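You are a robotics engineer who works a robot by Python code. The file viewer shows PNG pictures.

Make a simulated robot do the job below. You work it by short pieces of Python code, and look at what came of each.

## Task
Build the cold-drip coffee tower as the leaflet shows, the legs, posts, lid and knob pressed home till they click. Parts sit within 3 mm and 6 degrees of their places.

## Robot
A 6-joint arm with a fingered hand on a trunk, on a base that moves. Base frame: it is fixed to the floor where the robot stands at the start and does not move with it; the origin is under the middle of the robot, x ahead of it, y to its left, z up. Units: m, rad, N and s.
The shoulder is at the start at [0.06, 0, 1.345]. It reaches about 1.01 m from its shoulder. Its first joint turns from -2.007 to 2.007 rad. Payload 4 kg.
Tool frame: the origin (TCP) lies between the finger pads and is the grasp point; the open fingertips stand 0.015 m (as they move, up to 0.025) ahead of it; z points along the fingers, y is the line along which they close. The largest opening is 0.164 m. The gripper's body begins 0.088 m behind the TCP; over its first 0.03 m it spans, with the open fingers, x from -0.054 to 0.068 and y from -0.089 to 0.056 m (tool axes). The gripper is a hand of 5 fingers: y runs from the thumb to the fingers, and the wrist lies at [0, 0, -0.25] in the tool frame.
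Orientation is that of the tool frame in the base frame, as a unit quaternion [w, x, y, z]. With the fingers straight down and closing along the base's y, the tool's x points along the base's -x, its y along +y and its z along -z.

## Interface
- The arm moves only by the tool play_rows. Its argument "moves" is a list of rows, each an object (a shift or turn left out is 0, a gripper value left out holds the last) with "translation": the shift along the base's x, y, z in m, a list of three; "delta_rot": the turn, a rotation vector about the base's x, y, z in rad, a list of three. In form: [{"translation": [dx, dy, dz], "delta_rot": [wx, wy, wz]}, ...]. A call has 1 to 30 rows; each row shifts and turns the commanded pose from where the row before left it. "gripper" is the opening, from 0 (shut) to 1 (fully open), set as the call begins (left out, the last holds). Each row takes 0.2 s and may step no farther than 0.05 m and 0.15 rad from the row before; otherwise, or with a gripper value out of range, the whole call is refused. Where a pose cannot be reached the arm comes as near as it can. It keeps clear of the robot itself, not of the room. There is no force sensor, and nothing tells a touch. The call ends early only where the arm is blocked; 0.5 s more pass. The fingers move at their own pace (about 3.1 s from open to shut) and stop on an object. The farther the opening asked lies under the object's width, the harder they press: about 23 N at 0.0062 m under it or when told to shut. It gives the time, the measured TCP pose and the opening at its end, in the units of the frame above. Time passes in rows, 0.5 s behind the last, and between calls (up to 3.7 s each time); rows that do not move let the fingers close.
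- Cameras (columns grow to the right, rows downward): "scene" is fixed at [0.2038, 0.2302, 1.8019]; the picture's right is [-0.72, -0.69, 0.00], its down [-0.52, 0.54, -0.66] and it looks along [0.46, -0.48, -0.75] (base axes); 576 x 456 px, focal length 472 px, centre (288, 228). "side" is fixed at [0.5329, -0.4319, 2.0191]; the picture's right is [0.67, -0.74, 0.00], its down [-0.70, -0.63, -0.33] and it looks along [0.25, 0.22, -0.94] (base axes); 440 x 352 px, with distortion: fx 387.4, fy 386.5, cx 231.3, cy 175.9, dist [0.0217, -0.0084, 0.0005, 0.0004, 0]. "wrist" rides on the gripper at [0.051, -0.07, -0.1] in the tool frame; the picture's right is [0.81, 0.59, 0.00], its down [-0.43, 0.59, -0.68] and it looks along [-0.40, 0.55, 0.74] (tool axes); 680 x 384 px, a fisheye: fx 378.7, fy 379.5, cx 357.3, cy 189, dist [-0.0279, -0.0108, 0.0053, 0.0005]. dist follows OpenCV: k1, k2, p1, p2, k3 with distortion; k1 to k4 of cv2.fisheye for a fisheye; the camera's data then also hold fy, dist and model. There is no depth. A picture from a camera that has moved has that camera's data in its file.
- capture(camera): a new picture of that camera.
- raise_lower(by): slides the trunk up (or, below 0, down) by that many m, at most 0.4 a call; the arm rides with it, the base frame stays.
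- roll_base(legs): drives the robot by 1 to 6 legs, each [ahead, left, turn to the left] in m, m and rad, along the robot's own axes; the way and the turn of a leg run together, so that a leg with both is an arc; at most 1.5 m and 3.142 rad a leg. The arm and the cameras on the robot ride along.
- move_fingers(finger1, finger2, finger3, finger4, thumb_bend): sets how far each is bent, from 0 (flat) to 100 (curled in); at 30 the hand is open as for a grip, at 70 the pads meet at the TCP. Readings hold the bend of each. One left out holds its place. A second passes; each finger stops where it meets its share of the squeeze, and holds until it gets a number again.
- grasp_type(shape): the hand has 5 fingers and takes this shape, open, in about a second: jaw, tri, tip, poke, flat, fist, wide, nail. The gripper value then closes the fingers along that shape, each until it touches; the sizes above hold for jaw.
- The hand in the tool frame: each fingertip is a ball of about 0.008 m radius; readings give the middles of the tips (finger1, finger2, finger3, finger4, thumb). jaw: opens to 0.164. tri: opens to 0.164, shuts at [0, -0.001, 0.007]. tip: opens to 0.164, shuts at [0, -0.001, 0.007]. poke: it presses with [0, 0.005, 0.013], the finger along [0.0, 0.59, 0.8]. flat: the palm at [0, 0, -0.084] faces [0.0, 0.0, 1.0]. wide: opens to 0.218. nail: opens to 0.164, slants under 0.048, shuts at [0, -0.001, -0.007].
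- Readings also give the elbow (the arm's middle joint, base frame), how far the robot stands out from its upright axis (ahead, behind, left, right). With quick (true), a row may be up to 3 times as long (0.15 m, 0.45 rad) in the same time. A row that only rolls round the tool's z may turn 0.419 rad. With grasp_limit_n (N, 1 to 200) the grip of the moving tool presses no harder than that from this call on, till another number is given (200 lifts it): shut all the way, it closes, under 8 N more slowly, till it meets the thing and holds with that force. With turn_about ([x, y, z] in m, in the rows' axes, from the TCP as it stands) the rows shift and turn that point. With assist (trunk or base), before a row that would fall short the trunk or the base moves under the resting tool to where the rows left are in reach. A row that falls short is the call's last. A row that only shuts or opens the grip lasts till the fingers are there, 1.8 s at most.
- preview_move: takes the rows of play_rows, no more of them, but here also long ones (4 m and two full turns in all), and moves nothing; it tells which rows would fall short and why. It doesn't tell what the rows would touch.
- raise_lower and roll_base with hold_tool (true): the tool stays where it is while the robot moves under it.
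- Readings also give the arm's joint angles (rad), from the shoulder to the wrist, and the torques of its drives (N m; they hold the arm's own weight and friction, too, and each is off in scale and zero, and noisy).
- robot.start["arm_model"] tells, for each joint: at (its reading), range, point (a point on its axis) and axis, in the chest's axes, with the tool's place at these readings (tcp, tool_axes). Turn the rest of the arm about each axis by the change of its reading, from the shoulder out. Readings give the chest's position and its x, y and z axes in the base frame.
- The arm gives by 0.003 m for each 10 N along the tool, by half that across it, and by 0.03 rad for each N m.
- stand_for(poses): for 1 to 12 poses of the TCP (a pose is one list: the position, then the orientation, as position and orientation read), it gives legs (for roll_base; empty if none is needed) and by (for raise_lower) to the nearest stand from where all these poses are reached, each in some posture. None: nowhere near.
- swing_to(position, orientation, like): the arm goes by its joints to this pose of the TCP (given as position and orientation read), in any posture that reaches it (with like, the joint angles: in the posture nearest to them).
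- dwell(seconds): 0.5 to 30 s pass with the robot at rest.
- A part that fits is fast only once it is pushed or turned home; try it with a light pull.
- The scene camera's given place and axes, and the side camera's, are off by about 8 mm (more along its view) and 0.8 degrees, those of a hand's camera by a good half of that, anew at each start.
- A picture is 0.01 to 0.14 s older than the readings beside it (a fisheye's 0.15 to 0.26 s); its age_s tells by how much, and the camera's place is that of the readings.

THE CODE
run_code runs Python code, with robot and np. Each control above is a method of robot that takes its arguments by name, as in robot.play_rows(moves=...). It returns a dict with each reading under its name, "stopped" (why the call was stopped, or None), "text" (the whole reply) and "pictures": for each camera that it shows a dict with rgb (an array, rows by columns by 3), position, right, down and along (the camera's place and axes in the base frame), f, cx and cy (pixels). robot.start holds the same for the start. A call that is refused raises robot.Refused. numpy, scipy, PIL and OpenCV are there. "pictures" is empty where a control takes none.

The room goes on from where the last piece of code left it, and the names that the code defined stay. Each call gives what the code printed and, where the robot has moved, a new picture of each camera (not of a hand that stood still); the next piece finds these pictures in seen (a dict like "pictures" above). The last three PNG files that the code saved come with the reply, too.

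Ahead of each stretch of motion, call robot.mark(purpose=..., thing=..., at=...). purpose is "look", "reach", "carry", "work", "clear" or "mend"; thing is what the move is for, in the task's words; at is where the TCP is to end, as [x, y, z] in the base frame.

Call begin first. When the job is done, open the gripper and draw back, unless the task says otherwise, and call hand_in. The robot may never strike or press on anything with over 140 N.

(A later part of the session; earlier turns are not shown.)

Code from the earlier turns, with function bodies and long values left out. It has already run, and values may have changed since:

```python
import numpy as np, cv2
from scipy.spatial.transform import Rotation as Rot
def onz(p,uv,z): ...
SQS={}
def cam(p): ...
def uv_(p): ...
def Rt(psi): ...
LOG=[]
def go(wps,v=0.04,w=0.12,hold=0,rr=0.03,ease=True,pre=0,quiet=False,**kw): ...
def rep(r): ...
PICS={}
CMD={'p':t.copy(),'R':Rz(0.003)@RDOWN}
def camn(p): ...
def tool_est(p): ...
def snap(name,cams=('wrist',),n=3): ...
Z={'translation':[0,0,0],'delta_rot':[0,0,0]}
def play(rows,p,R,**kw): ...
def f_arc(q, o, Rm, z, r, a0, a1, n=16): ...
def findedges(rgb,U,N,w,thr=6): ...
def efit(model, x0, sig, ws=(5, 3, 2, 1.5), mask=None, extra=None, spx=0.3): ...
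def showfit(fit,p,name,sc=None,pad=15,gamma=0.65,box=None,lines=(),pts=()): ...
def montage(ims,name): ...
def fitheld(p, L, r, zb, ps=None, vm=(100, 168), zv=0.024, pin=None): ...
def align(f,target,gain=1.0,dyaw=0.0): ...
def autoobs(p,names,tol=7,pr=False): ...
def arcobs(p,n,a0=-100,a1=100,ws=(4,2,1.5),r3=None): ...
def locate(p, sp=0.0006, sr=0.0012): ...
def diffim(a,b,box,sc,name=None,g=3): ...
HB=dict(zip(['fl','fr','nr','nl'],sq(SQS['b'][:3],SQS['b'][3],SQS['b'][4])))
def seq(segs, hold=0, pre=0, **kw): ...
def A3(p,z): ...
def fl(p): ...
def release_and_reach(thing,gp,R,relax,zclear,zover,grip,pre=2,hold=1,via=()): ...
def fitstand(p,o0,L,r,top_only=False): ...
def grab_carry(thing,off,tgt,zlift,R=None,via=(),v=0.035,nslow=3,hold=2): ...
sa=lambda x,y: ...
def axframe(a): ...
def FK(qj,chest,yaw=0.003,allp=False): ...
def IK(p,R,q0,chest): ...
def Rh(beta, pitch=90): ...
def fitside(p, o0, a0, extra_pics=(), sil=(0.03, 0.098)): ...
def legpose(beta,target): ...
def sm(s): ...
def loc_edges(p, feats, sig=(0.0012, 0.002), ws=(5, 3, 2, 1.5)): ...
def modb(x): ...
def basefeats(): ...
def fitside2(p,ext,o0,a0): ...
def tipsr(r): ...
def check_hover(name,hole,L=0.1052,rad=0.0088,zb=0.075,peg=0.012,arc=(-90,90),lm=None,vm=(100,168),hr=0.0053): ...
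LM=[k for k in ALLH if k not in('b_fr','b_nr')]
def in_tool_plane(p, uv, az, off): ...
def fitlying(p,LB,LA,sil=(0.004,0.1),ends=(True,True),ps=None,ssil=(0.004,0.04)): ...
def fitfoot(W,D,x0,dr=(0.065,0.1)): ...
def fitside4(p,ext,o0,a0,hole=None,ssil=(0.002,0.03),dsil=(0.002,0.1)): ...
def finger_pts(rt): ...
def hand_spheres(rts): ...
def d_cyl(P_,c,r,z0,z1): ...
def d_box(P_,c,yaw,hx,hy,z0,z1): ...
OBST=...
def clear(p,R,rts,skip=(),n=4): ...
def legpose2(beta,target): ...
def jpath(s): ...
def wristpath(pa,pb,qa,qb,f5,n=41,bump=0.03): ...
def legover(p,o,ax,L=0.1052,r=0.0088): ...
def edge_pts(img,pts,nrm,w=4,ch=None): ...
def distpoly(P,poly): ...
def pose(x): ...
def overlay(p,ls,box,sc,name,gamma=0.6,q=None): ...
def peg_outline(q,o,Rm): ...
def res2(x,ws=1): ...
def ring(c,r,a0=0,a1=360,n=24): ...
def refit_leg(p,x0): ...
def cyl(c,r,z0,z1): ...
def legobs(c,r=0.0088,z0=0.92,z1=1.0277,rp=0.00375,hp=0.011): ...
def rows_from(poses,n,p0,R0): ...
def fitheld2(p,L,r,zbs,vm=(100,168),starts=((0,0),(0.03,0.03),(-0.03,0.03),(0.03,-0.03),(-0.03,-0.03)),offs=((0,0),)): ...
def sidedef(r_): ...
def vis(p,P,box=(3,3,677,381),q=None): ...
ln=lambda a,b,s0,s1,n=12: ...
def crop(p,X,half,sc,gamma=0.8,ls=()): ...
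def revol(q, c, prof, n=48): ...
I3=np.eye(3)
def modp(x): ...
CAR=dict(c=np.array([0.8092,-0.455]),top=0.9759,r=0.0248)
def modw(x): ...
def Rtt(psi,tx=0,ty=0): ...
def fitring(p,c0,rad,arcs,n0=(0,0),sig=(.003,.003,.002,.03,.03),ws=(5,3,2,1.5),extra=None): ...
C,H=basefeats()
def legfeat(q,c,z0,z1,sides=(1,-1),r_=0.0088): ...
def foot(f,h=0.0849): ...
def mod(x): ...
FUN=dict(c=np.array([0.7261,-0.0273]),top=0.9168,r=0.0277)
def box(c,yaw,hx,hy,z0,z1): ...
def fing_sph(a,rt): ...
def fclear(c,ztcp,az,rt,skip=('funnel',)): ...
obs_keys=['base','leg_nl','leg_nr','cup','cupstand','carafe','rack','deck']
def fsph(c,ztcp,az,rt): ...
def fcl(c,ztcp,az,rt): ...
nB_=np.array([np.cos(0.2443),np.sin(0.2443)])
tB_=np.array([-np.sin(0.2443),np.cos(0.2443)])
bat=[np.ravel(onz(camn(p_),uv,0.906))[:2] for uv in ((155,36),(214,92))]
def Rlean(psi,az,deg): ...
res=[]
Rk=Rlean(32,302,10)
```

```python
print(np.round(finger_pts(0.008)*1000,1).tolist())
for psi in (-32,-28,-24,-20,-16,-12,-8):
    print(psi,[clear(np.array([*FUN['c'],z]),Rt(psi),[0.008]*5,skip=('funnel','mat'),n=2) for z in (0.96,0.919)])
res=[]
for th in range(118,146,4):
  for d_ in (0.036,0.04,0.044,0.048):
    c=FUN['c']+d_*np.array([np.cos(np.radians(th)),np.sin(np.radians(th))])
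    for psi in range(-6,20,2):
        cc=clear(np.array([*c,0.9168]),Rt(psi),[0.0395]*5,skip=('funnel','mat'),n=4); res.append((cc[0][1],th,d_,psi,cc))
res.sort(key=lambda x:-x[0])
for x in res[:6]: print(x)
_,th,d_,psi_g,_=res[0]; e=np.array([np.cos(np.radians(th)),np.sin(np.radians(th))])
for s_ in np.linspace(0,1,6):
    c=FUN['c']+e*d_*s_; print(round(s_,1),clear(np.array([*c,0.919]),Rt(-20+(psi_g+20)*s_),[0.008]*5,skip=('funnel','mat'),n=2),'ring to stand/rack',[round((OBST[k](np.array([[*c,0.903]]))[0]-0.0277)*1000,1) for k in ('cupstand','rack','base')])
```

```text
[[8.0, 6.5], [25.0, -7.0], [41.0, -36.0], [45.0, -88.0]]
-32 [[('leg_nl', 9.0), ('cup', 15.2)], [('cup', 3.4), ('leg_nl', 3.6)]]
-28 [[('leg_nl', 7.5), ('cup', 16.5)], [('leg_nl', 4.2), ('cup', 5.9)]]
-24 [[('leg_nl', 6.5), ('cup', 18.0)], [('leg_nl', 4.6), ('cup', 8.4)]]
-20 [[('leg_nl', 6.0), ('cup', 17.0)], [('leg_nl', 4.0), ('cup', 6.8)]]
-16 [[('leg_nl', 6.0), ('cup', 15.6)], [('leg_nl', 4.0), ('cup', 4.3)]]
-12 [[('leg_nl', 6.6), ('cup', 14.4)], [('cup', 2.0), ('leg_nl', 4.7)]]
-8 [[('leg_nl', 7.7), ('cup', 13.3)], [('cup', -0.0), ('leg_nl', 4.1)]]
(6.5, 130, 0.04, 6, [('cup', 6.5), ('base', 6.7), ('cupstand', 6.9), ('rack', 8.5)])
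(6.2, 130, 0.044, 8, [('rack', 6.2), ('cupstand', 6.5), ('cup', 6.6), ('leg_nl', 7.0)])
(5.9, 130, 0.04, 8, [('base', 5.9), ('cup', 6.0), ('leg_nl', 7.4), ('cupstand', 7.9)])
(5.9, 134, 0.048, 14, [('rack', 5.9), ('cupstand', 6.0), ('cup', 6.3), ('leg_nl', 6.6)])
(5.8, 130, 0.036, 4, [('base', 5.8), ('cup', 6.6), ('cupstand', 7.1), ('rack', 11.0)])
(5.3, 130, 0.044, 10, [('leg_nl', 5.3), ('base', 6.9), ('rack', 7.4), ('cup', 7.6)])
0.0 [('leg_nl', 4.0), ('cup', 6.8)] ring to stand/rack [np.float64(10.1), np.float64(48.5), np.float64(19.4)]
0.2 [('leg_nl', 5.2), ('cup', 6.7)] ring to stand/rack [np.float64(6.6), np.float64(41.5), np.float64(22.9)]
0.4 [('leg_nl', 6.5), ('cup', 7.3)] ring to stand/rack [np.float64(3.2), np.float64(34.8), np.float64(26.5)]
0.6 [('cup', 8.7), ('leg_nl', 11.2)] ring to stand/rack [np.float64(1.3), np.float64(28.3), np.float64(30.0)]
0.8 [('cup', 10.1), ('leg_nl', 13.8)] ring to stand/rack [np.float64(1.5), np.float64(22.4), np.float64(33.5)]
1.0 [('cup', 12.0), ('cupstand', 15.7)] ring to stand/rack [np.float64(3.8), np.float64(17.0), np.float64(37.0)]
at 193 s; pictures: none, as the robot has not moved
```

```python
robot.mark(purpose='clear',thing='carafe',at=[0.852,-0.031,1.07])
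p0=CMD['p'].copy(); R0_=CMD['R']
r=play([Z]*4,p0,R0_,gripper=0.33); sidedef(r)
if min(np.hypot(*np.array(r['fingertips'])[:,:2].T))>0.033:
    r=go([(p0+[0,0,0.055],R0_)],v=0.012,hold=1)
    W=snap('67',('wrist',))
    robot.mark(purpose='reach',thing='funnel',at=[0.7261,-0.0273,0.919])
    pf=np.array([0.7261-0.0005,-0.0273-0.0012,0.955])
    r=go([(p0+[-0.003,0,0.086],Rt(12)),(np.array([pf[0]+0.012,pf[1],1.078]),Rt(-18)),(pf+[0,0,0.095],Rt(-24)),(pf,Rt(-24))],v=0.025,w=0.13,hold=2,rr=0.012,gripper=0,grasp_limit_n=10); sidedef(r)
    W,S,D=snap('68',('wrist','scene','side'))
```

```text
t 194.7 cmd [ 0.852 -0.031  0.989] read-cmd [ 1.   0.3 -1. ] rot [ 2.4  5.  -5.8] gap 0.0537
   bend [57.0, 57.0, 57.0, 56.0, 57.0] tq [-0.77, -25.64, -0.22, -7.87, 0.01, 0.06, -0.04] q [-0.531, 0.941, 0.0, 1.489, 0.075, 0.7, -1.335] chest [0.2771, -0.3465, 1.3451]
   r [36.3 35.3 35.2 35.7 35.4] side [0.  1.  0.6 0.1 0. ] z [7.1 7.3 5.9 7.  6.5]
t 196.3 cmd [ 0.852 -0.031  1.044] read-cmd [1.8 1.5 0.4] rot [ 2.4  5.  -5.8] gap 0.0537
   bend [57.0, 57.0, 57.0, 56.0, 57.0] tq [-0.75, -24.62, -0.2, -8.72, 0.07, 0.16, -0.09] q [-0.531, 0.836, 0.0, 1.515, 0.068, 0.777, -1.328] chest [0.2769, -0.3466, 1.3451]
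   snap 67 cam-cmd [1.4 2.1 2.3] rot [ 3.5  4.3 -5.4]
t 199.2 cmd [ 0.7256 -0.0285  0.955 ] read-cmd [0.9 1.7 1.8] rot [-3.9  0.8  1.7] gap 0.0001
   bend [66.0, 66.0, 66.0, 67.0, 70.0] tq [-1.02, -22.84, -0.38, -5.88, 0.02, 0.07, -0.09] q [-0.689, 0.838, 0.0, 1.84, -0.003, 0.466, -0.461] chest [0.2775, -0.3466, 1.3447]
   r [ 7.7  6.8 13.1  6.2  8.4] side [ 0.3  2.5  0.4 -1.3  0.2] z [10.8 10.2  9.1 11.   8.8]
   snap 68 cam-cmd [-0.7  0.8  1.4] rot [-3.9  0.1  0.4]
at 199 s; pictures: scene, wrist, side
```

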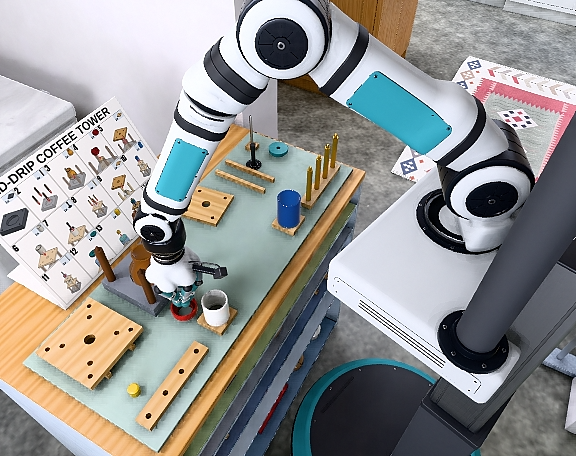

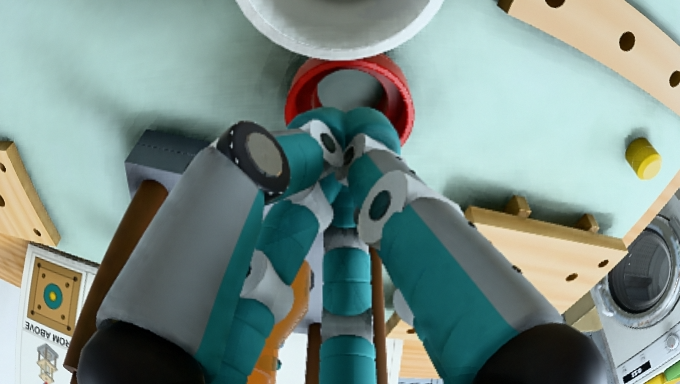

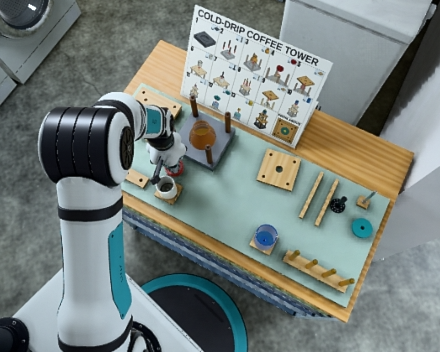

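```python
W67=PICS['W67']; q=cam(W67)
fe=[ln(C[1],C[2],0.0,0.12,8),ln(C[3],C[2],0.1,0.3,8),f_arc(q,HB['fr'],I3,0,0.0088,-80,80,10)]+legfeat(q,HB['fr'],0.003,0.025)
loc_edges(W67,fe,ws=(3,2,1.5))
fc2=fitring(W67,[0.8523,-0.0298,0.9917],0,[(0,0.0248,-35,35),(0,0.0248,130,230),(0,0.0218,-35,35)],sig=(.003,.003,.001,.003,.003)); CAR['placed']=fc2['o']
autoobs(W,[k for k in LM if k[0]=='d']); locate(W)
ff2=fitring(W,[0.7261,-0.0273,0.9168],0,[(0,0.0277,35,100),(0,0.0277,-100,-35),(0,0.025,60,105),(0,0.025,-105,-60)],sig=(.003,.003,.0005,.003,.003)); print('tool-cmd',(ff2['t']-CMD['p'])*1000)
montage([showfit(fc2,W67,None,sc=4),showfit(ff2,W,None,sc=4)],'a.png')
```

```text
loc W67 [-0.07 -2.26  1.74  0.65 -0.02 -1.12] rms 0.15 [-0.12, 0.06, 0.01, -0.46, 0.08]
ring [ 0.8521 -0.0301  0.9928] tilt [-0.03 -0.04] sd [0.1  0.16 0.31 2.74 2.99] rms 0.19 [-0.02, 0.09, 0.04] in tool [ 1.4 -2.8 49.7]
  obs W68 {'d_nl': [0.8, 0.5]}
  locate W68 [-0.38 -0.23  0.35 -0.29  0.62  0.09] rms 0.03 []
ring [ 0.7254 -0.027   0.9175] tilt [-0.06  0.06] sd [0.1  0.06 0.25 3.25 3.09] rms 0.25 [0.11, 0.16, -0.8, -0.21] in tool [ 0.8  0.5 38.7]
tool-cmd [0.3496 0.8895 1.1712]
at 199 s; pictures: a.png
```

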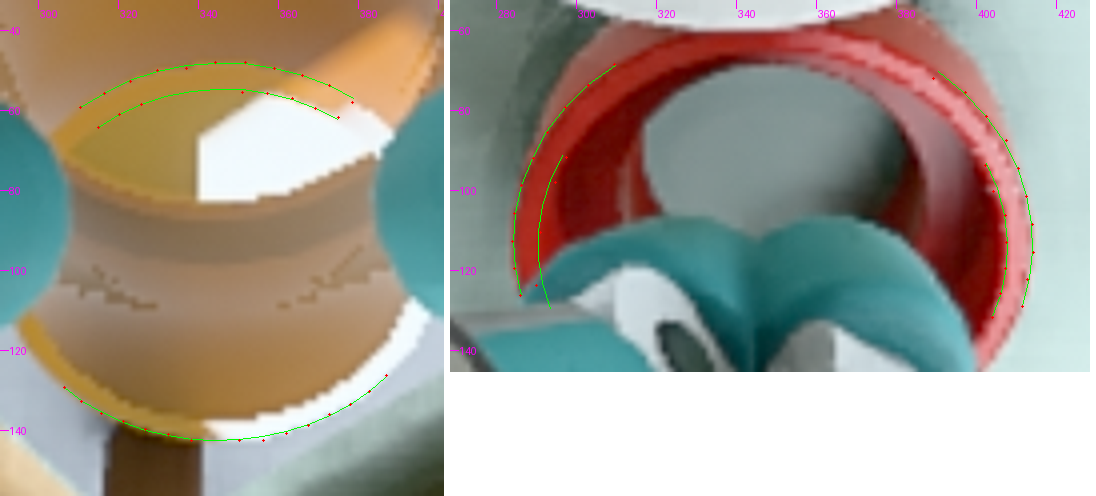

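```python
dirv=lambda a:np.array([np.cos(np.radians(a)),np.sin(np.radians(a))])
c0=np.array([0.7260,-0.0272]); m1=c0+0.031*dirv(113); ce=c0+0.040*dirv(130); m2=ce+0.005*dirv(160)
path=[c0+(m1-c0)*s for s in np.linspace(0,1,12)]+[m1+(m2-m1)*s for s in np.linspace(0,1,8)[1:]]
psis=list(np.linspace(-24,-4,12))+list(np.linspace(-4,6,8)[1:]); rc=c0.copy(); mn=[]
for pp,ps in zip(path,psis):
    dd=pp-rc; n_=np.linalg.norm(dd)
    if n_>0.005: rc=rc+dd*(1-0.005/n_)
    mn.append((round((OBST['cupstand'](np.array([[*rc,0.903]]))[0]-0.0277)*1000,1),clear(np.array([*pp,0.922]),Rt(ps),[0.008]*5,skip=('funnel','mat'),n=1)[0]))
print(mn,rc,ce)
off=np.array([0.0004,0.0009,0.001]); P3=lambda c,z:np.array([c[0],c[1],z])-off
r=go([(P3(c0,0.922),Rt(-24))],v=0.009); sidedef(r)
robot.mark(purpose='work',thing='funnel',at=[float(m2[0]),float(m2[1]),0.922])
if not r['stopped'] and abs(r['position'][2]-0.922)<0.003:
    r=go([(P3(m1,0.922),Rt(-4)),(P3(m2,0.922),Rt(6))],v=0.006,w=0.08,rr=0.006,hold=2); sidedef(r)
    W,S=snap('69',('wrist','scene'))
```

```text
[(np.float64(10.1), ('leg_nl', 4.6)), (np.float64(10.1), ('leg_nl', 3.4)), (np.float64(10.0), ('leg_nl', 3.1)), (np.float64(9.5), ('leg_nl', 3.5)), (np.float64(9.1), ('leg_nl', 2.4)), (np.float64(8.7), ('leg_nl', 1.9)), (np.float64(8.2), ('leg_nl', 1.8)), (np.float64(7.9), ('leg_nl', 2.3)), (np.float64(7.8), ('leg_nl', 3.3)), (np.float64(7.9), ('leg_nl', 4.7)), (np.float64(8.2), ('leg_nl', 6.5)), (np.float64(8.8), ('leg_nl', 5.7)), (np.float64(8.7), ('leg_nl', 7.5)), (np.float64(8.2), ('leg_nl', 9.5)), (np.float64(7.4), ('leg_nl', 11.6)), (np.float64(6.6), ('cup', 12.1)), (np.float64(5.7), ('cup', 11.1)), (np.float64(5.0), ('cup', 10.2)), (np.float64(4.3), ('cup', 9.3))] [0.7004 0.0039] [0.7003 0.0034]
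t 200.8 cmd [ 0.7256 -0.0281  0.921 ] read-cmd [-0.6  2.1  0.6] rot [-3.9  0.8  1.7] gap 0.0001
   bend [66.0, 66.0, 66.0, 67.0, 70.0] tq [-0.84, -22.73, -0.39, -5.91, 0.01, 0.18, -0.07] q [-0.688, 0.922, 0.0, 1.799, -0.003, 0.422, -0.463] chest [0.2776, -0.3466, 1.3447]
   r [ 7.7  6.8 13.1  6.2  8.4] side [ 0.3  2.5  0.4 -1.3  0.2] z [10.8 10.2  9.1 11.   8.8]
t 203.3 cmd [0.6952 0.0043 0.921 ] read-cmd [0.8 1.8 0.6] rot [-2.1  1.9 -8.7] gap 0.0001
   bend [66.0, 66.0, 66.0, 67.0, 70.0] tq [-0.54, -22.65, -0.25, -5.74, 0.09, 0.17, -0.1] q [-0.775, 0.922, 0.0, 1.805, 0.002, 0.417, -0.897] chest [0.2775, -0.3464, 1.3447]
   r [ 7.7  6.6 13.1  6.2  8.4] side [ 0.3  1.9  0.4 -1.3  0.2] z [10.8  9.7  9.1 11.   8.8]
   snap 69 cam-cmd [ 0.4 -0.5  2.1] rot [-1.3  1.1 -6.7]
at 203 s; pictures: scene, wrist, side
```

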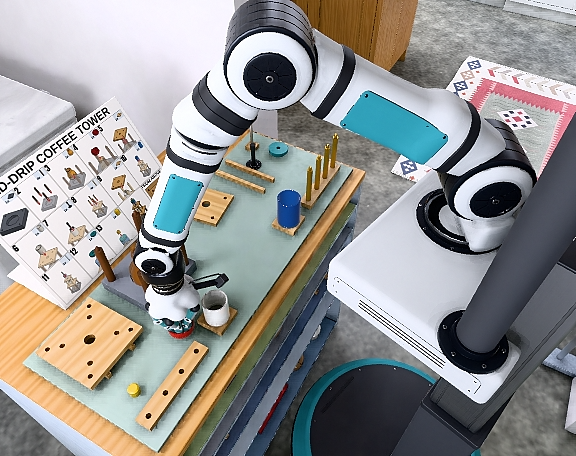

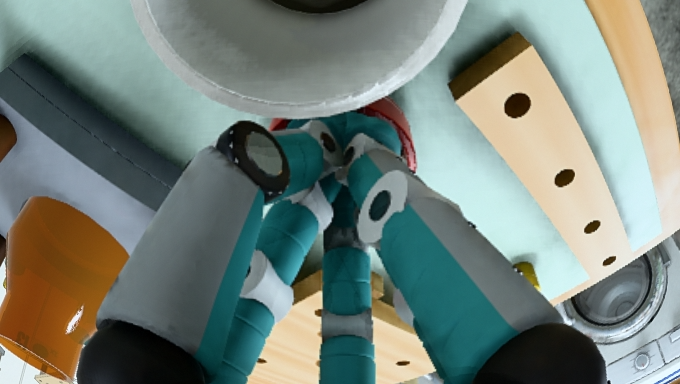

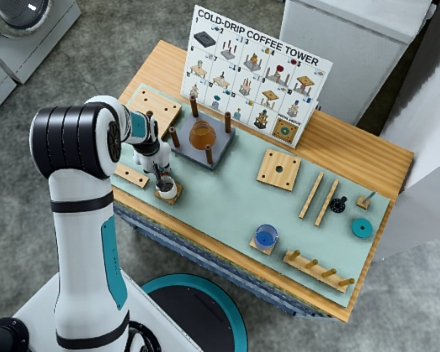

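```python
robot.mark(purpose='reach',thing='funnel',at=[float(ce[0]),float(ce[1]),0.9165])
r=go([(CMD['p']+[0.002,-0.0005,0.014],Rt(6)),(P3(ce,0.947),Rt(6))],v=0.011,rr=0.004)
r=play([Z]*8,CMD['p'],CMD['R'],gripper=0.385); sidedef(r)
W,S,D=snap('70',('wrist','scene','side'))
autoobs(W,[k for k in LM if k[0]=='d']); locate(W)
ls=[ring([ce[0],ce[1],0.9168],0.0277,n=48),ring([0.6619,-0.0655,0.9644],0.0272,n=48)]
overlay(W,ls,(220,0,480,200),5,'a.png',gamma=0.8)
```

```text
t 204.5 cmd [0.6999 0.0025 0.946 ] read-cmd [0.9 0.9 0.7] rot [-2.1  1.9 -8.7] gap 0.0001
   bend [66.0, 66.0, 66.0, 67.0, 70.0] tq [-1.16, -22.26, -0.29, -6.09, -0.06, 0.17, -0.03] q [-0.764, 0.864, 0.0, 1.824, 0.003, 0.454, -0.906] chest [0.2775, -0.3464, 1.3447]
t 207.1 cmd [0.6999 0.0025 0.946 ] read-cmd [0.7 1.  0.5] rot [-2.1  1.9 -8.7] gap 0.0626
   bend [55.0, 55.0, 55.0, 55.0, 55.0] tq [-0.68, -22.51, -0.38, -5.94, 0.01, 0.07, -0.09] q [-0.764, 0.864, 0.0, 1.824, 0.002, 0.454, -0.906] chest [0.2774, -0.3464, 1.3447]
   r [39.5 38.7 39.3 38.6 39.4] side [ 0.5  0.9  0.4  0.4 -0.5] z [7.3 6.7 7.3 7.8 7.5]
   snap 70 cam-cmd [0.7 0.3 1.9] rot [ 0.5  3.3 -6.3]
  obs W70 {'d_fr': [0.4, 0.7], 'd_nl': [0.5, 1.2]}
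  locate W70 [-0.26 -0.48  0.31 -0.66  0.67  0.8 ] rms 0.10 []
at 207 s; pictures: scene, wrist, side, a.png
```

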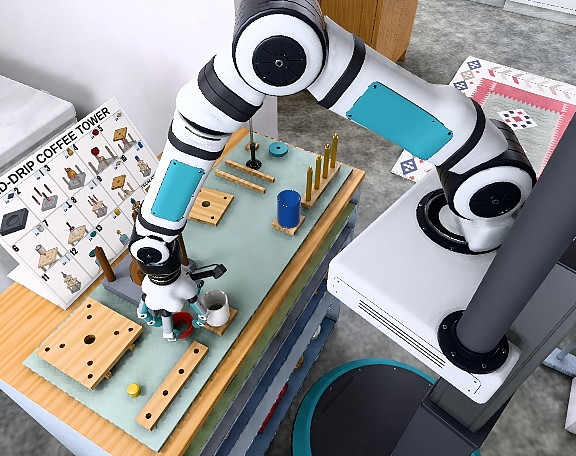

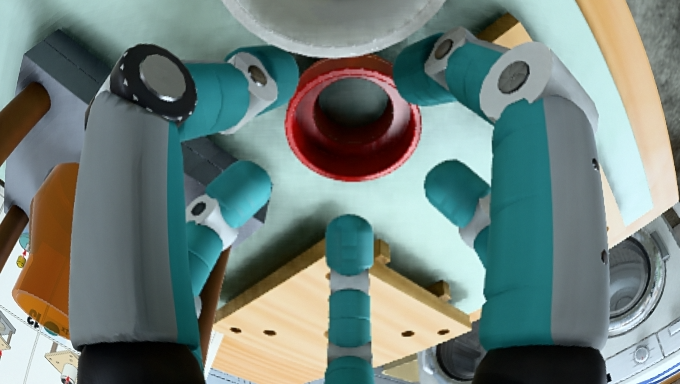

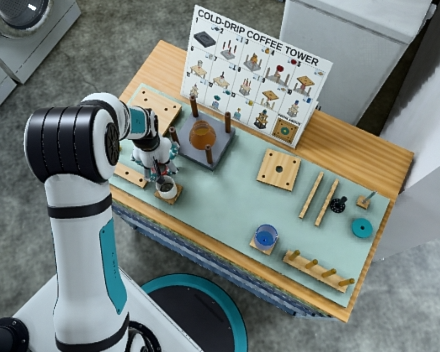

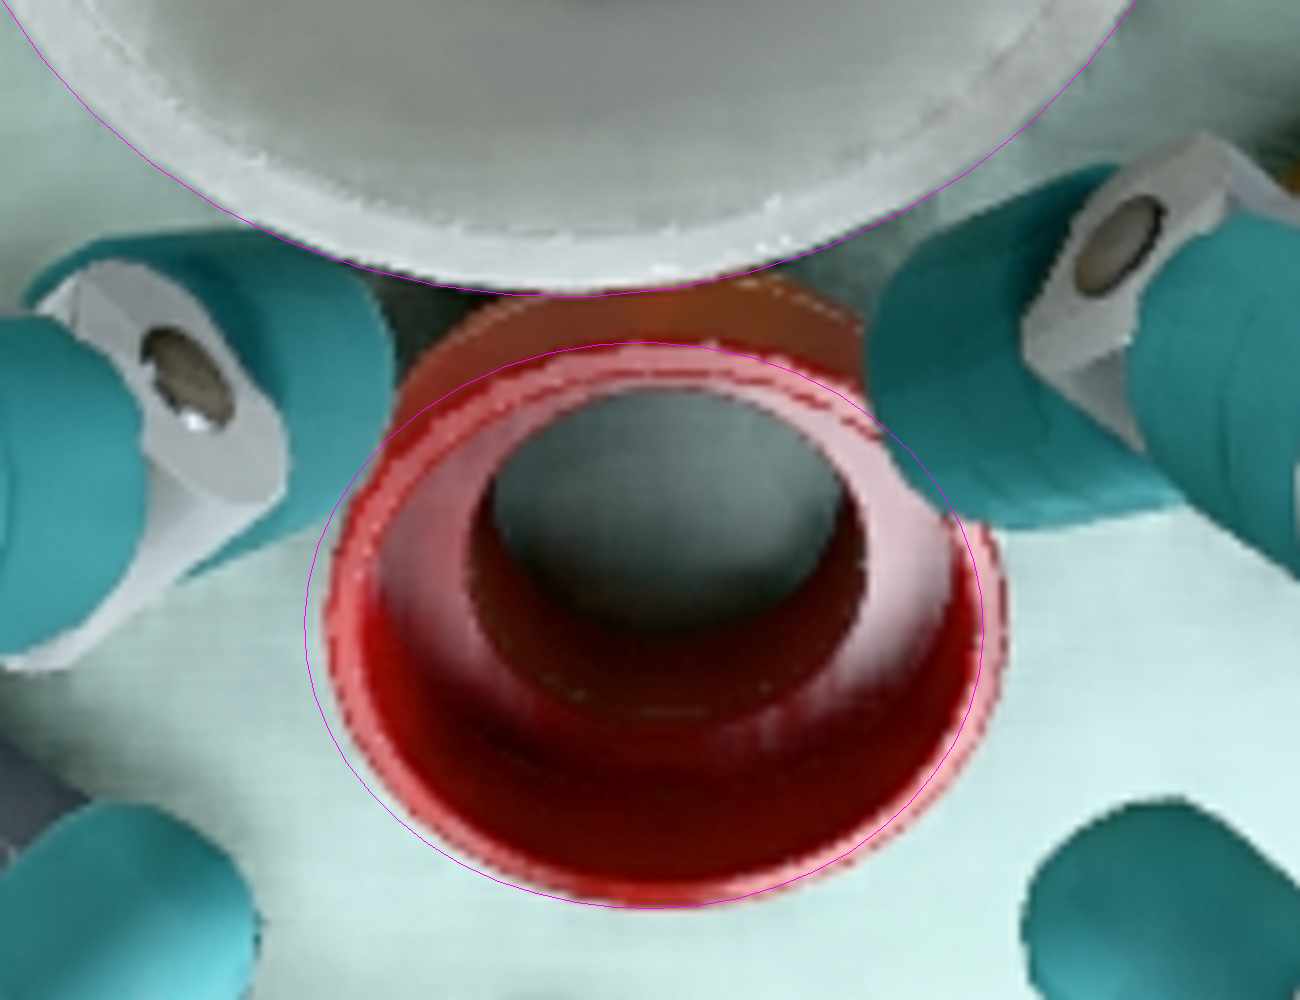

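```python
ff3=fitring(W,[ce[0]-0.0016,ce[1]+0.001,0.9168],0,[(0,0.0277,95,265),(0,0.025,110,250)],sig=(.003,.003,.0005,.003,.003)); off=ff3['t']-CMD['p']; print('tool-cmd',off*1000)
cf=ff3['o'][:2]
out=sorted([(clear(np.array([*cf,0.9168]),Rt(psi),[0.039]*5,skip=('funnel','mat'),n=3),psi) for psi in range(0,16,2)],key=lambda x:-x[0][0][1]); print(out[:3])
ps=out[0][1]
pgc=np.array([*cf,0.9168])-off*[1,1,0.7]
if out[0][0][0][1]>3 and ff3['rms']<0.4:
    r=go([(pgc+[0,0,0.021],Rt(ps)),(pgc,Rt(ps))],v=0.007,rr=0.003)
    r=play([Z]*7,CMD['p'],CMD['R'],gripper=0,grasp_limit_n=8); sidedef(r)
    W,S=snap('71',('wrist','scene')); autoobs(W,[k for k in LM if k[0]=='d']); locate(W)
    ff4=fitring(W,ff3['o'],0,[(0,0.0277,-25,25),(0,0.0277,125,155),(0,0.0277,-155,-125),(0,0.025,60,300)],sig=(.003,.003,.002,.01,.01)); showfit(ff4,W,'a.png',sc=5); print('tool-cmd',(ff4['t']-CMD['p'])*1000)
```

```text
ring [0.6982 0.0036 0.9181] tilt [0.06 0.01] sd [0.19 0.29 0.34 3.14 2.93] rms 0.13 [0.01, 0.02] in tool [ 2.5  1.  28.5]
tool-cmd [0.8691 0.2918 0.5869]
[([('cupstand', 6.2), ('cup', 6.5), ('base', 8.3)], 8), ([('cup', 5.0), ('leg_nl', 7.0), ('cupstand', 7.5)], 10), ([('cup', 4.3), ('cupstand', 5.0), ('rack', 7.4)], 6)]
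t 208.6 cmd [0.6973 0.0033 0.9164] read-cmd [ 0.4  1.1 -0.3] rot [-4.4  5.7 -5.6] gap 0.0626
   bend [55.0, 55.0, 55.0, 55.0, 55.0] tq [-0.69, -23.81, -0.06, -5.7, -0.05, 0.01, -0.05] q [-0.77, 0.937, 0.0, 1.791, 0.002, 0.419, -0.939] chest [0.2775, -0.3463, 1.3447]
t 211.0 cmd [0.6973 0.0033 0.9164] read-cmd [0.7 1.3 0.1] rot [-6.1  1.6 -5.6] gap 0.0506
   bend [58.0, 58.0, 58.0, 58.0, 57.0] tq [-0.85, -23.22, -0.29, -5.67, -0.02, 0.09, -0.06] q [-0.77, 0.937, 0.0, 1.791, 0.002, 0.419, -0.939] chest [0.2775, -0.3463, 1.3447]
   r [33.6 34.  33.2 32.3 33.2] side [ 0.8  0.6 -0.6  0.4 -0.7] z [5.5 5.5 5.5 7.2 5.9]
   snap 71 cam-cmd [-0.5  1.6  1.3] rot [-3.7  3.3 -0. ]
  obs W71 {'d_fr': [1.6, 1.3]}
  locate W71 [-0.88 -0.71  0.02 -0.64  0.73 -0.65] rms 0.05 []
ring [0.696  0.0003 0.9224] tilt [0.11 5.57] sd [0.1  0.13 0.18 4.1  3.36] rms 0.37 [-0.07, None, 0.41, -0.13] in tool [ 2.5 -3.2 -5.8]
tool-cmd [0.7026 0.4976 0.1456]
at 211 s; pictures: scene, wrist, side, a.png
```

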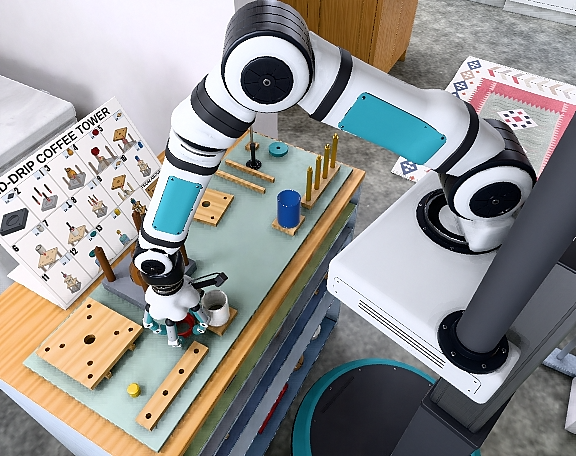

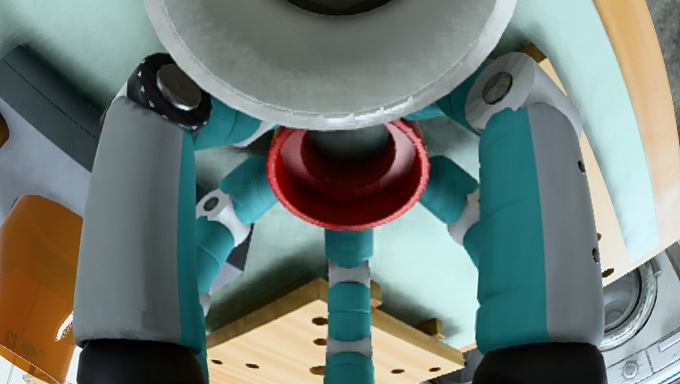

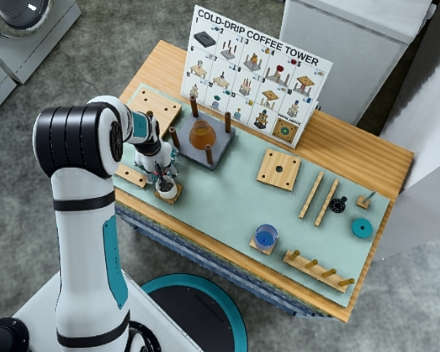

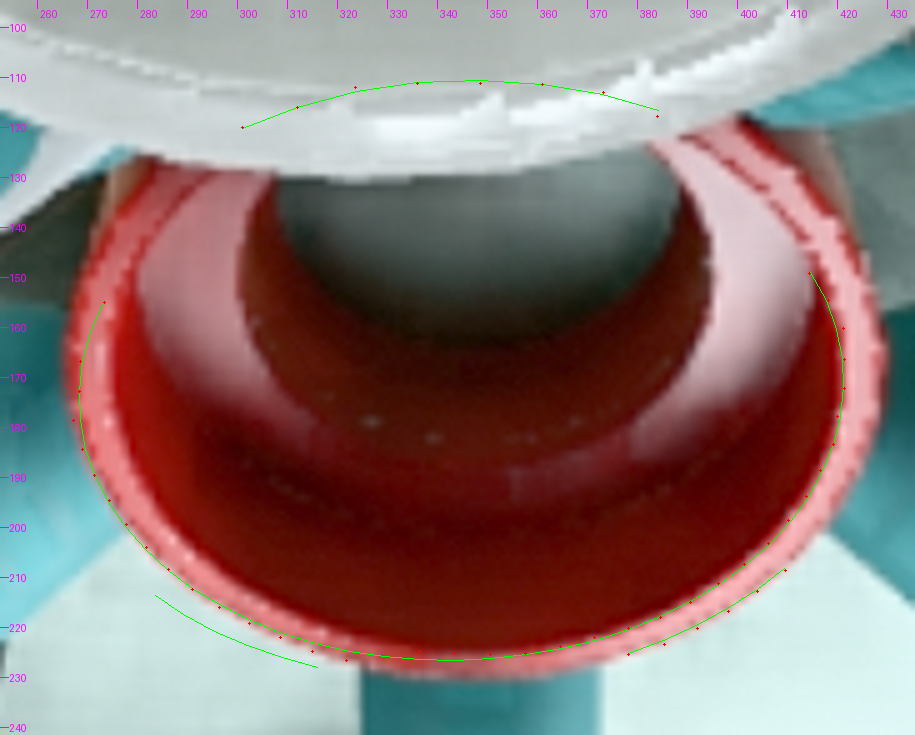

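```python
robot.mark(purpose='carry',thing='funnel',at=[0.8521,-0.030,1.008])
p0=CMD['p'].copy(); R0_=CMD['R']; cc_=CAR['placed']
print([clear(np.array([cc_[0],cc_[1],1.008]),Rt(14),[rr_]*5,skip=('carafe',),n=2) for rr_ in (0.0335,0.04)])
print([clear(p0+[0,0,dz],R0_,[0.0335]*5,skip=('funnel','mat'),n=1) for dz in (0.02,0.05,0.08,0.11)])
ph=np.array([cc_[0]-0.001,cc_[1]-0.0015,1.027])
r=go([(p0+[0,0,0.125],R0_),(p0+[0.03,-0.008,0.168],Rt(10)),(ph+[-0.005,0,0.055],Rt(14)),(ph,Rt(14))],v=0.028,hold=2,rr=0.02); sidedef(r)
W,S,D=snap('72',('wrist','scene','side')); q=cam(W)
fe=[ln(C[1],C[2],0.02,0.15,8),ln(C[3],C[2],0.14,0.36,8),f_arc(q,HB['fr'],I3,0,0.0088,-80,80,10),f_arc(q,HB['nl'],I3,0,0.0088,-40,40,6)]+legfeat(q,HB['fr'],0.003,0.02)
loc_edges(W,fe,ws=(3,2,1.5)); t,R=tool_est(W)
ff5=fitring(W,t+[0,0,0.0005],0,[(0,0.0277,-30,30),(0,0.0277,70,290),(0,0.025,100,260),(-0.0156,0.0277,-12,12)],sig=(.003,.003,.003,.03,.03),ws=(8,5,3,2,1.5)); print('tool-cmd',(t-CMD['p'])*1000)
overlay(W,fe+[ring(cc_,0.0218,n=48),ring(cc_,0.0248,n=48)],(130,0,560,240),3,'b.png',gamma=0.7); showfit(ff5,W,'a.png',sc=5)
```

```text
[[('leg_nl', 8.7), ('leg_fl', 9.6)], [('leg_nl', 6.5), ('leg_fl', 7.5)]]
[[('cup', 7.6)], [('leg_nl', 11.1)], [('leg_nl', 12.3)], [('leg_nl', 22.8)]]
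t 214.3 cmd [ 0.8511 -0.0316  1.027 ] read-cmd [0.3 0.4 1.7] rot [-0.7  6.  -5.8] gap 0.0511
   bend [58.0, 58.0, 58.0, 58.0, 57.0] tq [-1.0, -25.44, -0.36, -7.85, -0.07, -0.02, -0.04] q [-0.55, 0.869, 0.0, 1.501, 0.003, 0.775, -1.262] chest [0.278, -0.3457, 1.3446]
   r [32.9 33.6 33.2 33.1 33.2] side [ 1.  -0.2 -0.6  0.2 -0.7] z [6.2 5.3 5.5 6.5 5.9]
   snap 72 cam-cmd [-0.1  0.2  1.6] rot [-0.8  4.5 -5.9]
  loc W72 [-0.25  0.08 -0.11  0.38  0.52 -0.53] rms 0.22 [-0.16, 0.08, -0.01, 0.02, -0.37, 0.08]
ring [ 0.8501 -0.0328  1.0302] tilt [0.42 0.03] sd [0.09 0.09 0.14 3.18 4.03] rms 0.23 [-0.27, 0.04, -0.04, 0.43] in tool [ 1.7 -1.  -1.4]
tool-cmd [0.4277 0.1734 1.8077]
at 214 s; pictures: scene, wrist, side, b.png, a.png
```

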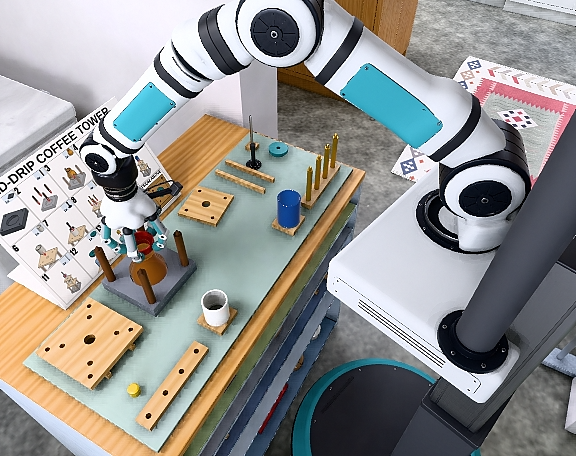

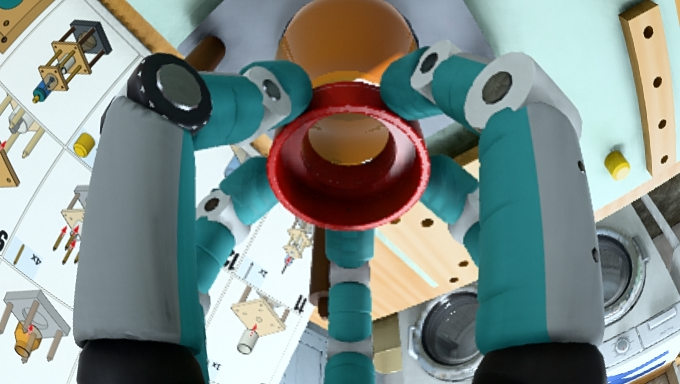

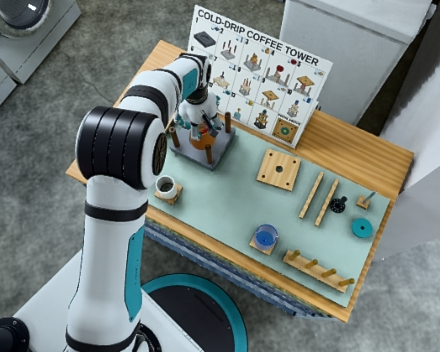

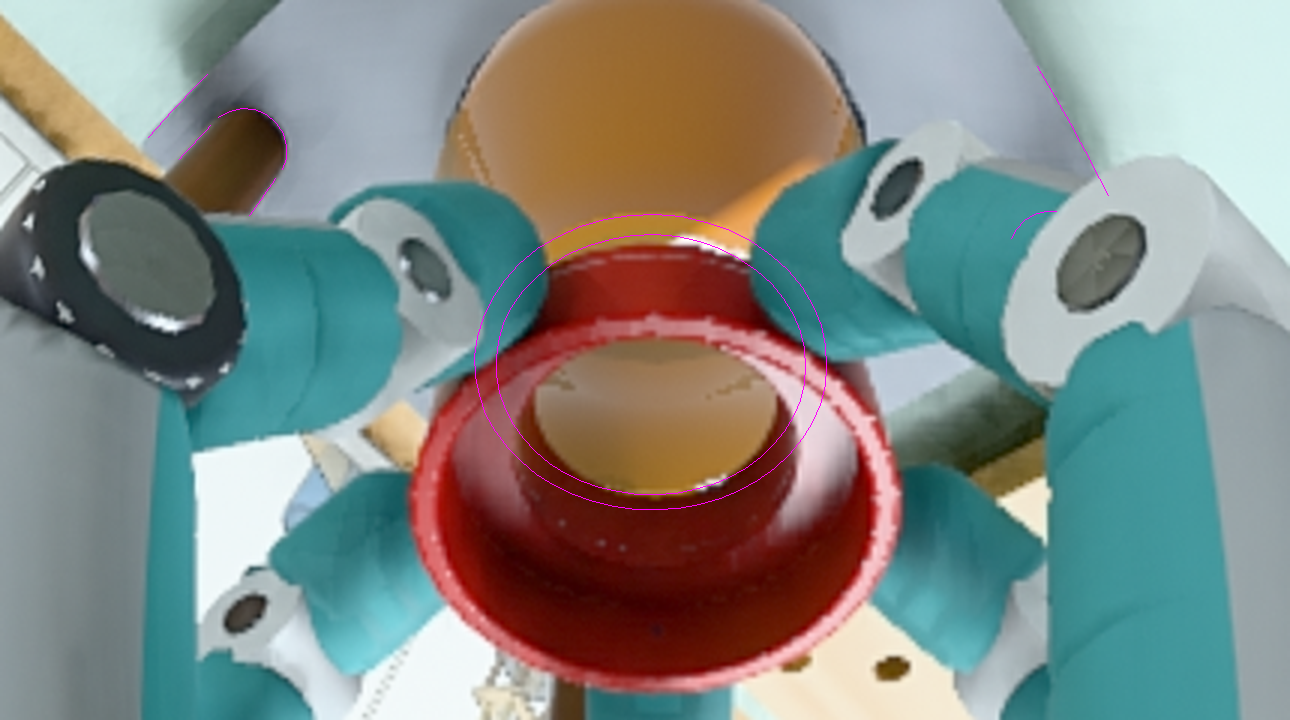

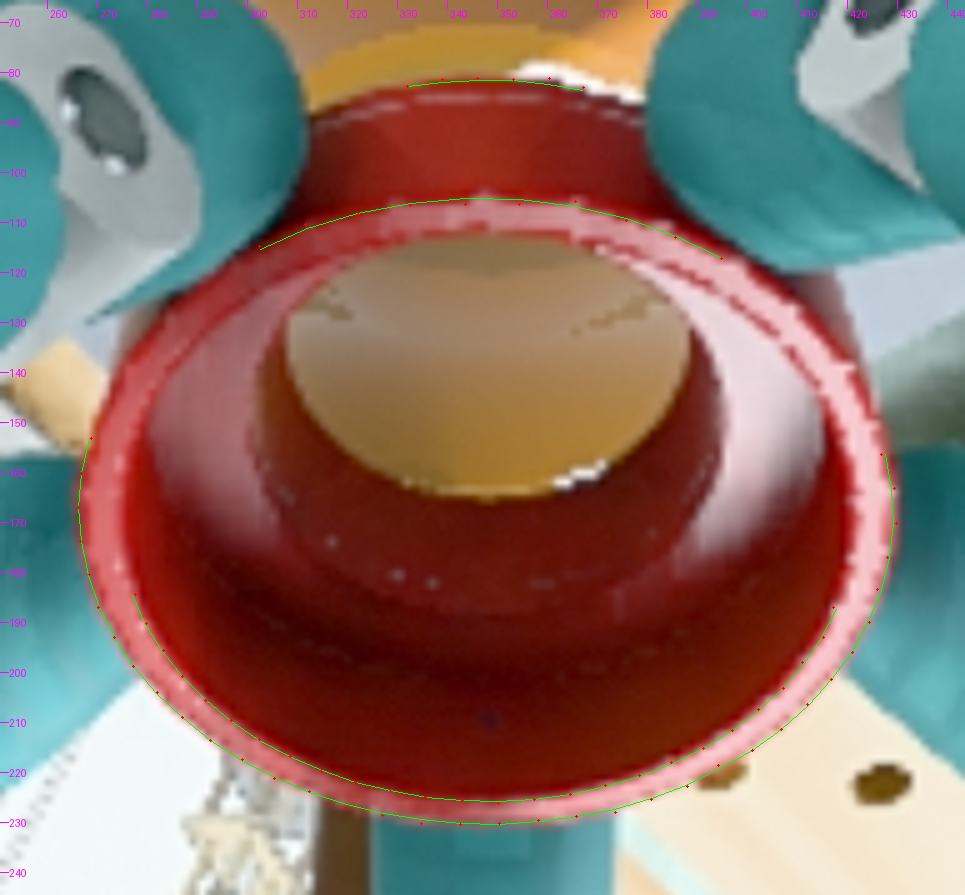

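```python
p1_=CMD['p']+[0.0017,0.0021,0]
r=seq([([(p1_+[0,0,-0.008],Rt(14))],dict(v=0.003,ease=False)),([(p1_+[0,0,-0.0215],Rt(14))],dict(v=0.0027,ease=False))],hold=2); sidedef(r)
W,S,D=snap('73',('wrist','scene','side')); q=cam(W)
fe=[ln(C[1],C[2],0.02,0.15,8),ln(C[3],C[2],0.2,0.4,8),f_arc(q,HB['fr'],I3,0,0.0088,-70,70,10)]
loc_edges(W,fe,ws=(3,2,1.5)); t,R=tool_est(W)
ff6=fitring(W,t+R@np.array([0.0011,-0.0002,-0.0003]),0,[(0,0.028,-30,30),(0,0.028,70,290),(0,0.0252,100,260),(-0.0157,0.028,-12,12)],sig=(.003,.003,.003,.03,.03),ws=(5,3,2,1.5)); print('tool-cmd',(t-CMD['p'])*1000)
overlay(W,fe+[ring(cc_,0.0218,n=48),ring(cc_,0.0248,n=48)],(130,0,560,240),3,'b.png',gamma=0.7)
montage([crop(S,[0.8523,-0.0292,0.99],30,11),crop(D,[0.8523,-0.0292,0.99],26,12)],'a.png')
```

```text
t 216.4 cmd [ 0.8528 -0.0295  1.0055] read-cmd [2.4 1.3 2.2] rot [-0.7  6.  -5.8] gap 0.0513
   bend [58.0, 58.0, 58.0, 58.0, 57.0] tq [-0.51, -24.48, -0.17, -8.26, 0.0, 0.01, -0.09] q [-0.552, 0.922, 0.0, 1.47, 0.003, 0.754, -1.26] chest [0.2778, -0.3458, 1.3447]
   r [32.9 32.9 33.2 33.1 32. ] side [ 1.   1.2 -0.6  0.2 -0.2] z [6.2 6.3 5.5 6.5 5.9]
   snap 73 cam-cmd [-0.7  1.   1.4] rot [ 0.2  5.9 -4.6]
  loc W73 [-0.17  0.01  0.43 -0.03  0.59 -0.23] rms 0.18 [0.01, 0.23, 0.04]
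ring [ 0.853  -0.0286  1.0076] tilt [0.65 0.29] sd [0.09 0.11 0.14 4.09 3.41] rms 0.27 [-0.48, 0.01, -0.04, 0.56] in tool [ 1.  -0.2 -0.6]
tool-cmd [1.202  1.3297 1.5005]
at 216 s; pictures: scene, wrist, side, b.png, a.png
```

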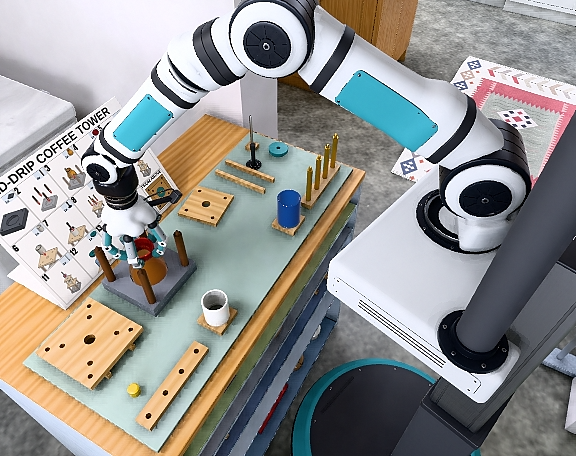

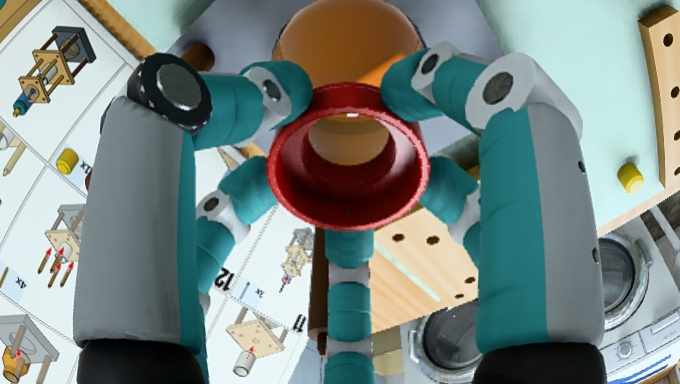

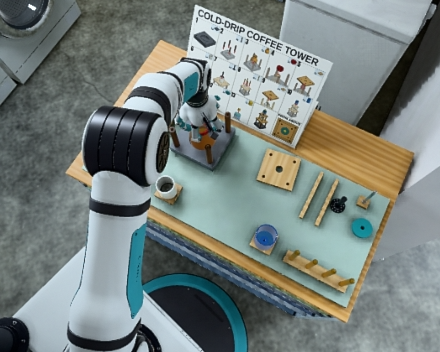

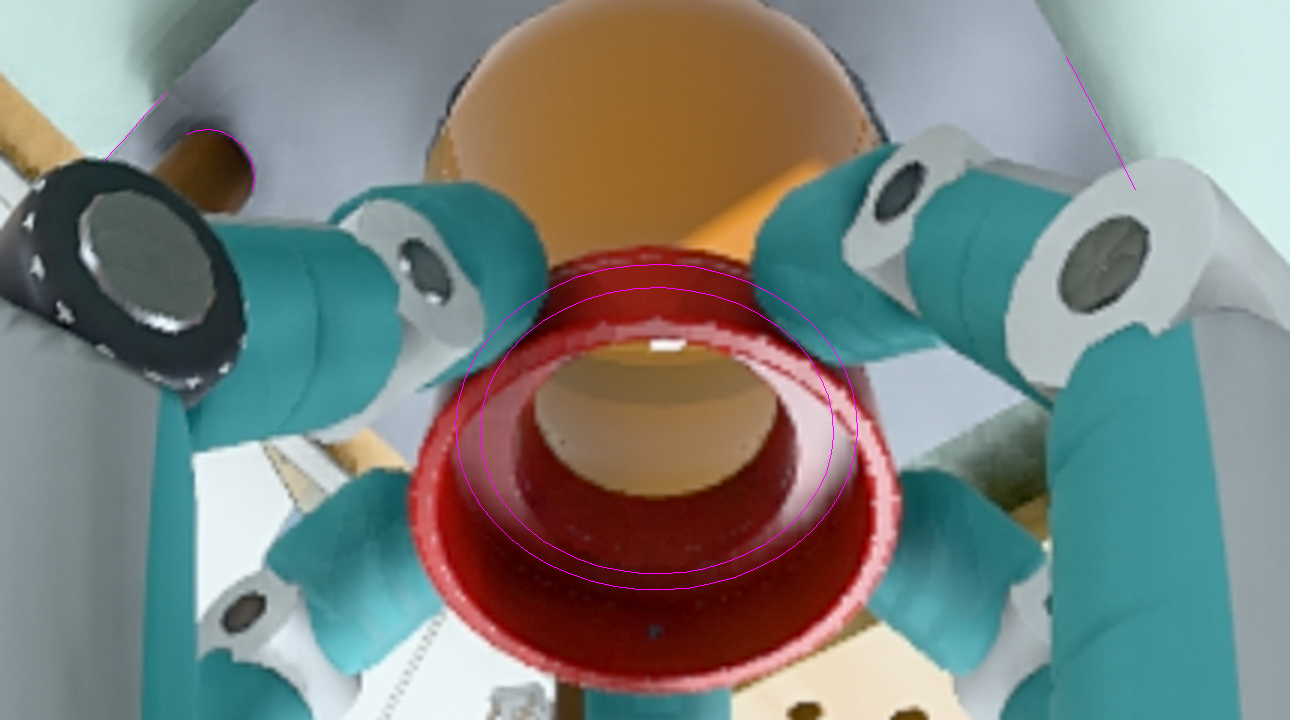

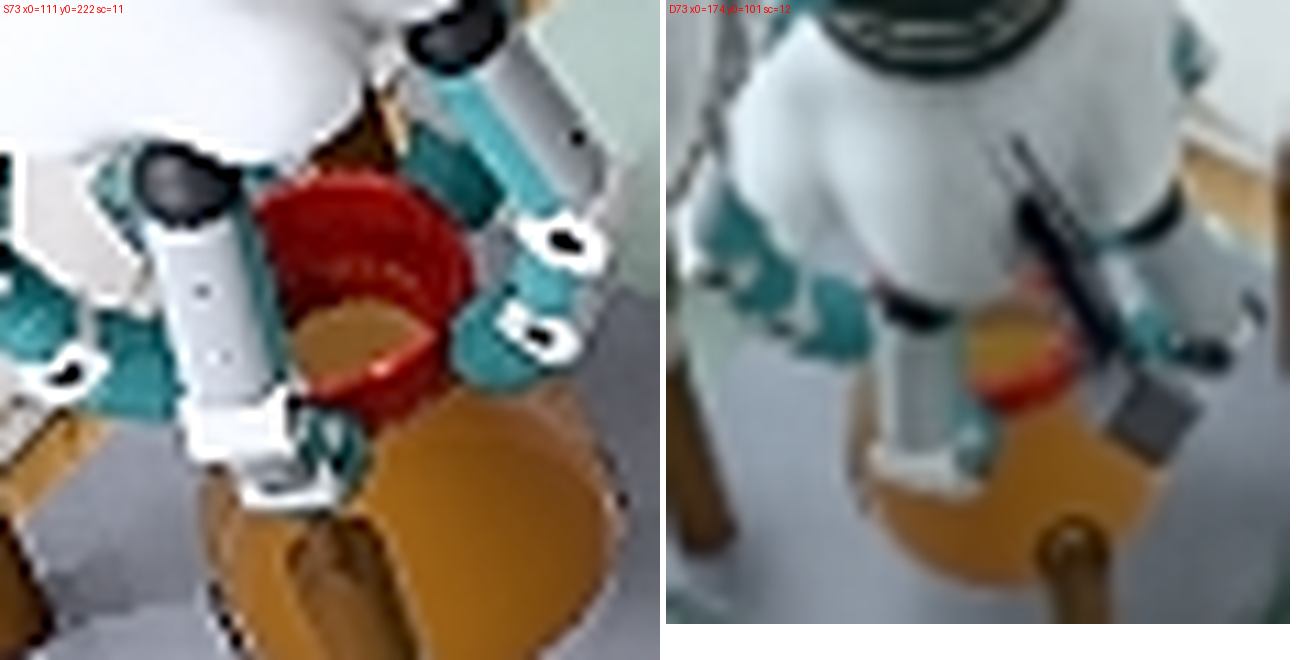

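```python
robot.mark(purpose='clear',thing='funnel',at=[0.853,-0.029,1.066])
p0=CMD['p'].copy(); R0_=CMD['R']
r=play([Z]*4,p0,R0_,gripper=0.40); sidedef(r)
DK=np.array(SQS['d'][:3]); yd=np.degrees(SQS['d'][3]); print(DK,yd,SQS['d'])
pdk=DK[:2]+0.007*tB_
if min(np.hypot(*np.array(r['fingertips'])[:,:2].T))>0.0375:
    robot.mark(purpose='reach',thing='big deck',at=[float(pdk[0]),float(pdk[1]),0.92])
    r=go([(p0+[0,0,0.06],R0_),(np.array([0.815,0.115,1.062]),Rt(yd)),(np.array([pdk[0],pdk[1],1.02]),Rt(yd)),(np.array([pdk[0]-0.0005,pdk[1]-0.001,0.962]),Rt(yd))],v=0.028,rr=0.02)
    r=robot.grasp_type(shape='wide'); r['cmd']=(CMD['p'].copy(),CMD['R'].copy()); LOG.append(r); rep(r); print(np.array(r['fingertips'])*1000)
    W,S,D=snap('74',('wrist','scene','side'))
```

```text
t 218.4 cmd [ 0.8528 -0.0295  1.0055] read-cmd [1.8 0.8 1.1] rot [-0.7  6.  -5.8] gap 0.0653
   bend [54.0, 54.0, 54.0, 54.0, 54.0] tq [-0.88, -25.62, -0.49, -8.19, -0.01, 0.06, -0.09] q [-0.552, 0.922, 0.0, 1.47, 0.003, 0.752, -1.26] chest [0.2781, -0.3457, 1.3446]
   r [39.2 40.5 41.3 40.8 40.6] side [ 0.3 -0.4 -0.3  0.6  0. ] z [6.8 6.6 6.8 7.  6. ]
[0.8023 0.1549 0.9188] 14.052890014984774 [0.8023 0.1549 0.9188 0.2453 0.0579 0.038 ]
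t 221.4 cmd [0.8001 0.1607 0.962 ] read-cmd [ 1.9  1.  -0.1] rot [-2.7  5.7 -6.7] gap 0.0653
   bend [54.0, 54.0, 54.0, 54.0, 54.0] tq [-1.0, -29.9, -0.29, -9.2, 0.01, 0.03, -0.04] q [-0.829, 1.22, 0.0, 1.004, 0.005, 0.92, -0.983] chest [0.2769, -0.3443, 1.345]
t 222.3 cmd [0.8001 0.1607 0.962 ] read-cmd [1.  0.5 1.2] rot [-2.5  3.7 -6.7] gap 0.1895
   bend [2.0, 5.0, 3.0, 4.0, 27.0] tq [-0.76, -28.9, -0.36, -9.4, 0.02, 0.13, -0.11] q [-0.829, 1.218, 0.0, 1.005, 0.005, 0.918, -0.983] chest [0.2768, -0.3444, 1.345]
[[ 111.3  -36.1   -9.5]
 [  68.8   94.2  -10.6]
 [ -68.9   93.8   -9.9]
 [-110.9  -35.9   -9.5]
 [  -0.3 -113.    -9.3]]
   snap 74 cam-cmd [1.3 0.2 1.2] rot [-0.4  3.8 -7.4]
at 222 s; pictures: scene, wrist, side
```

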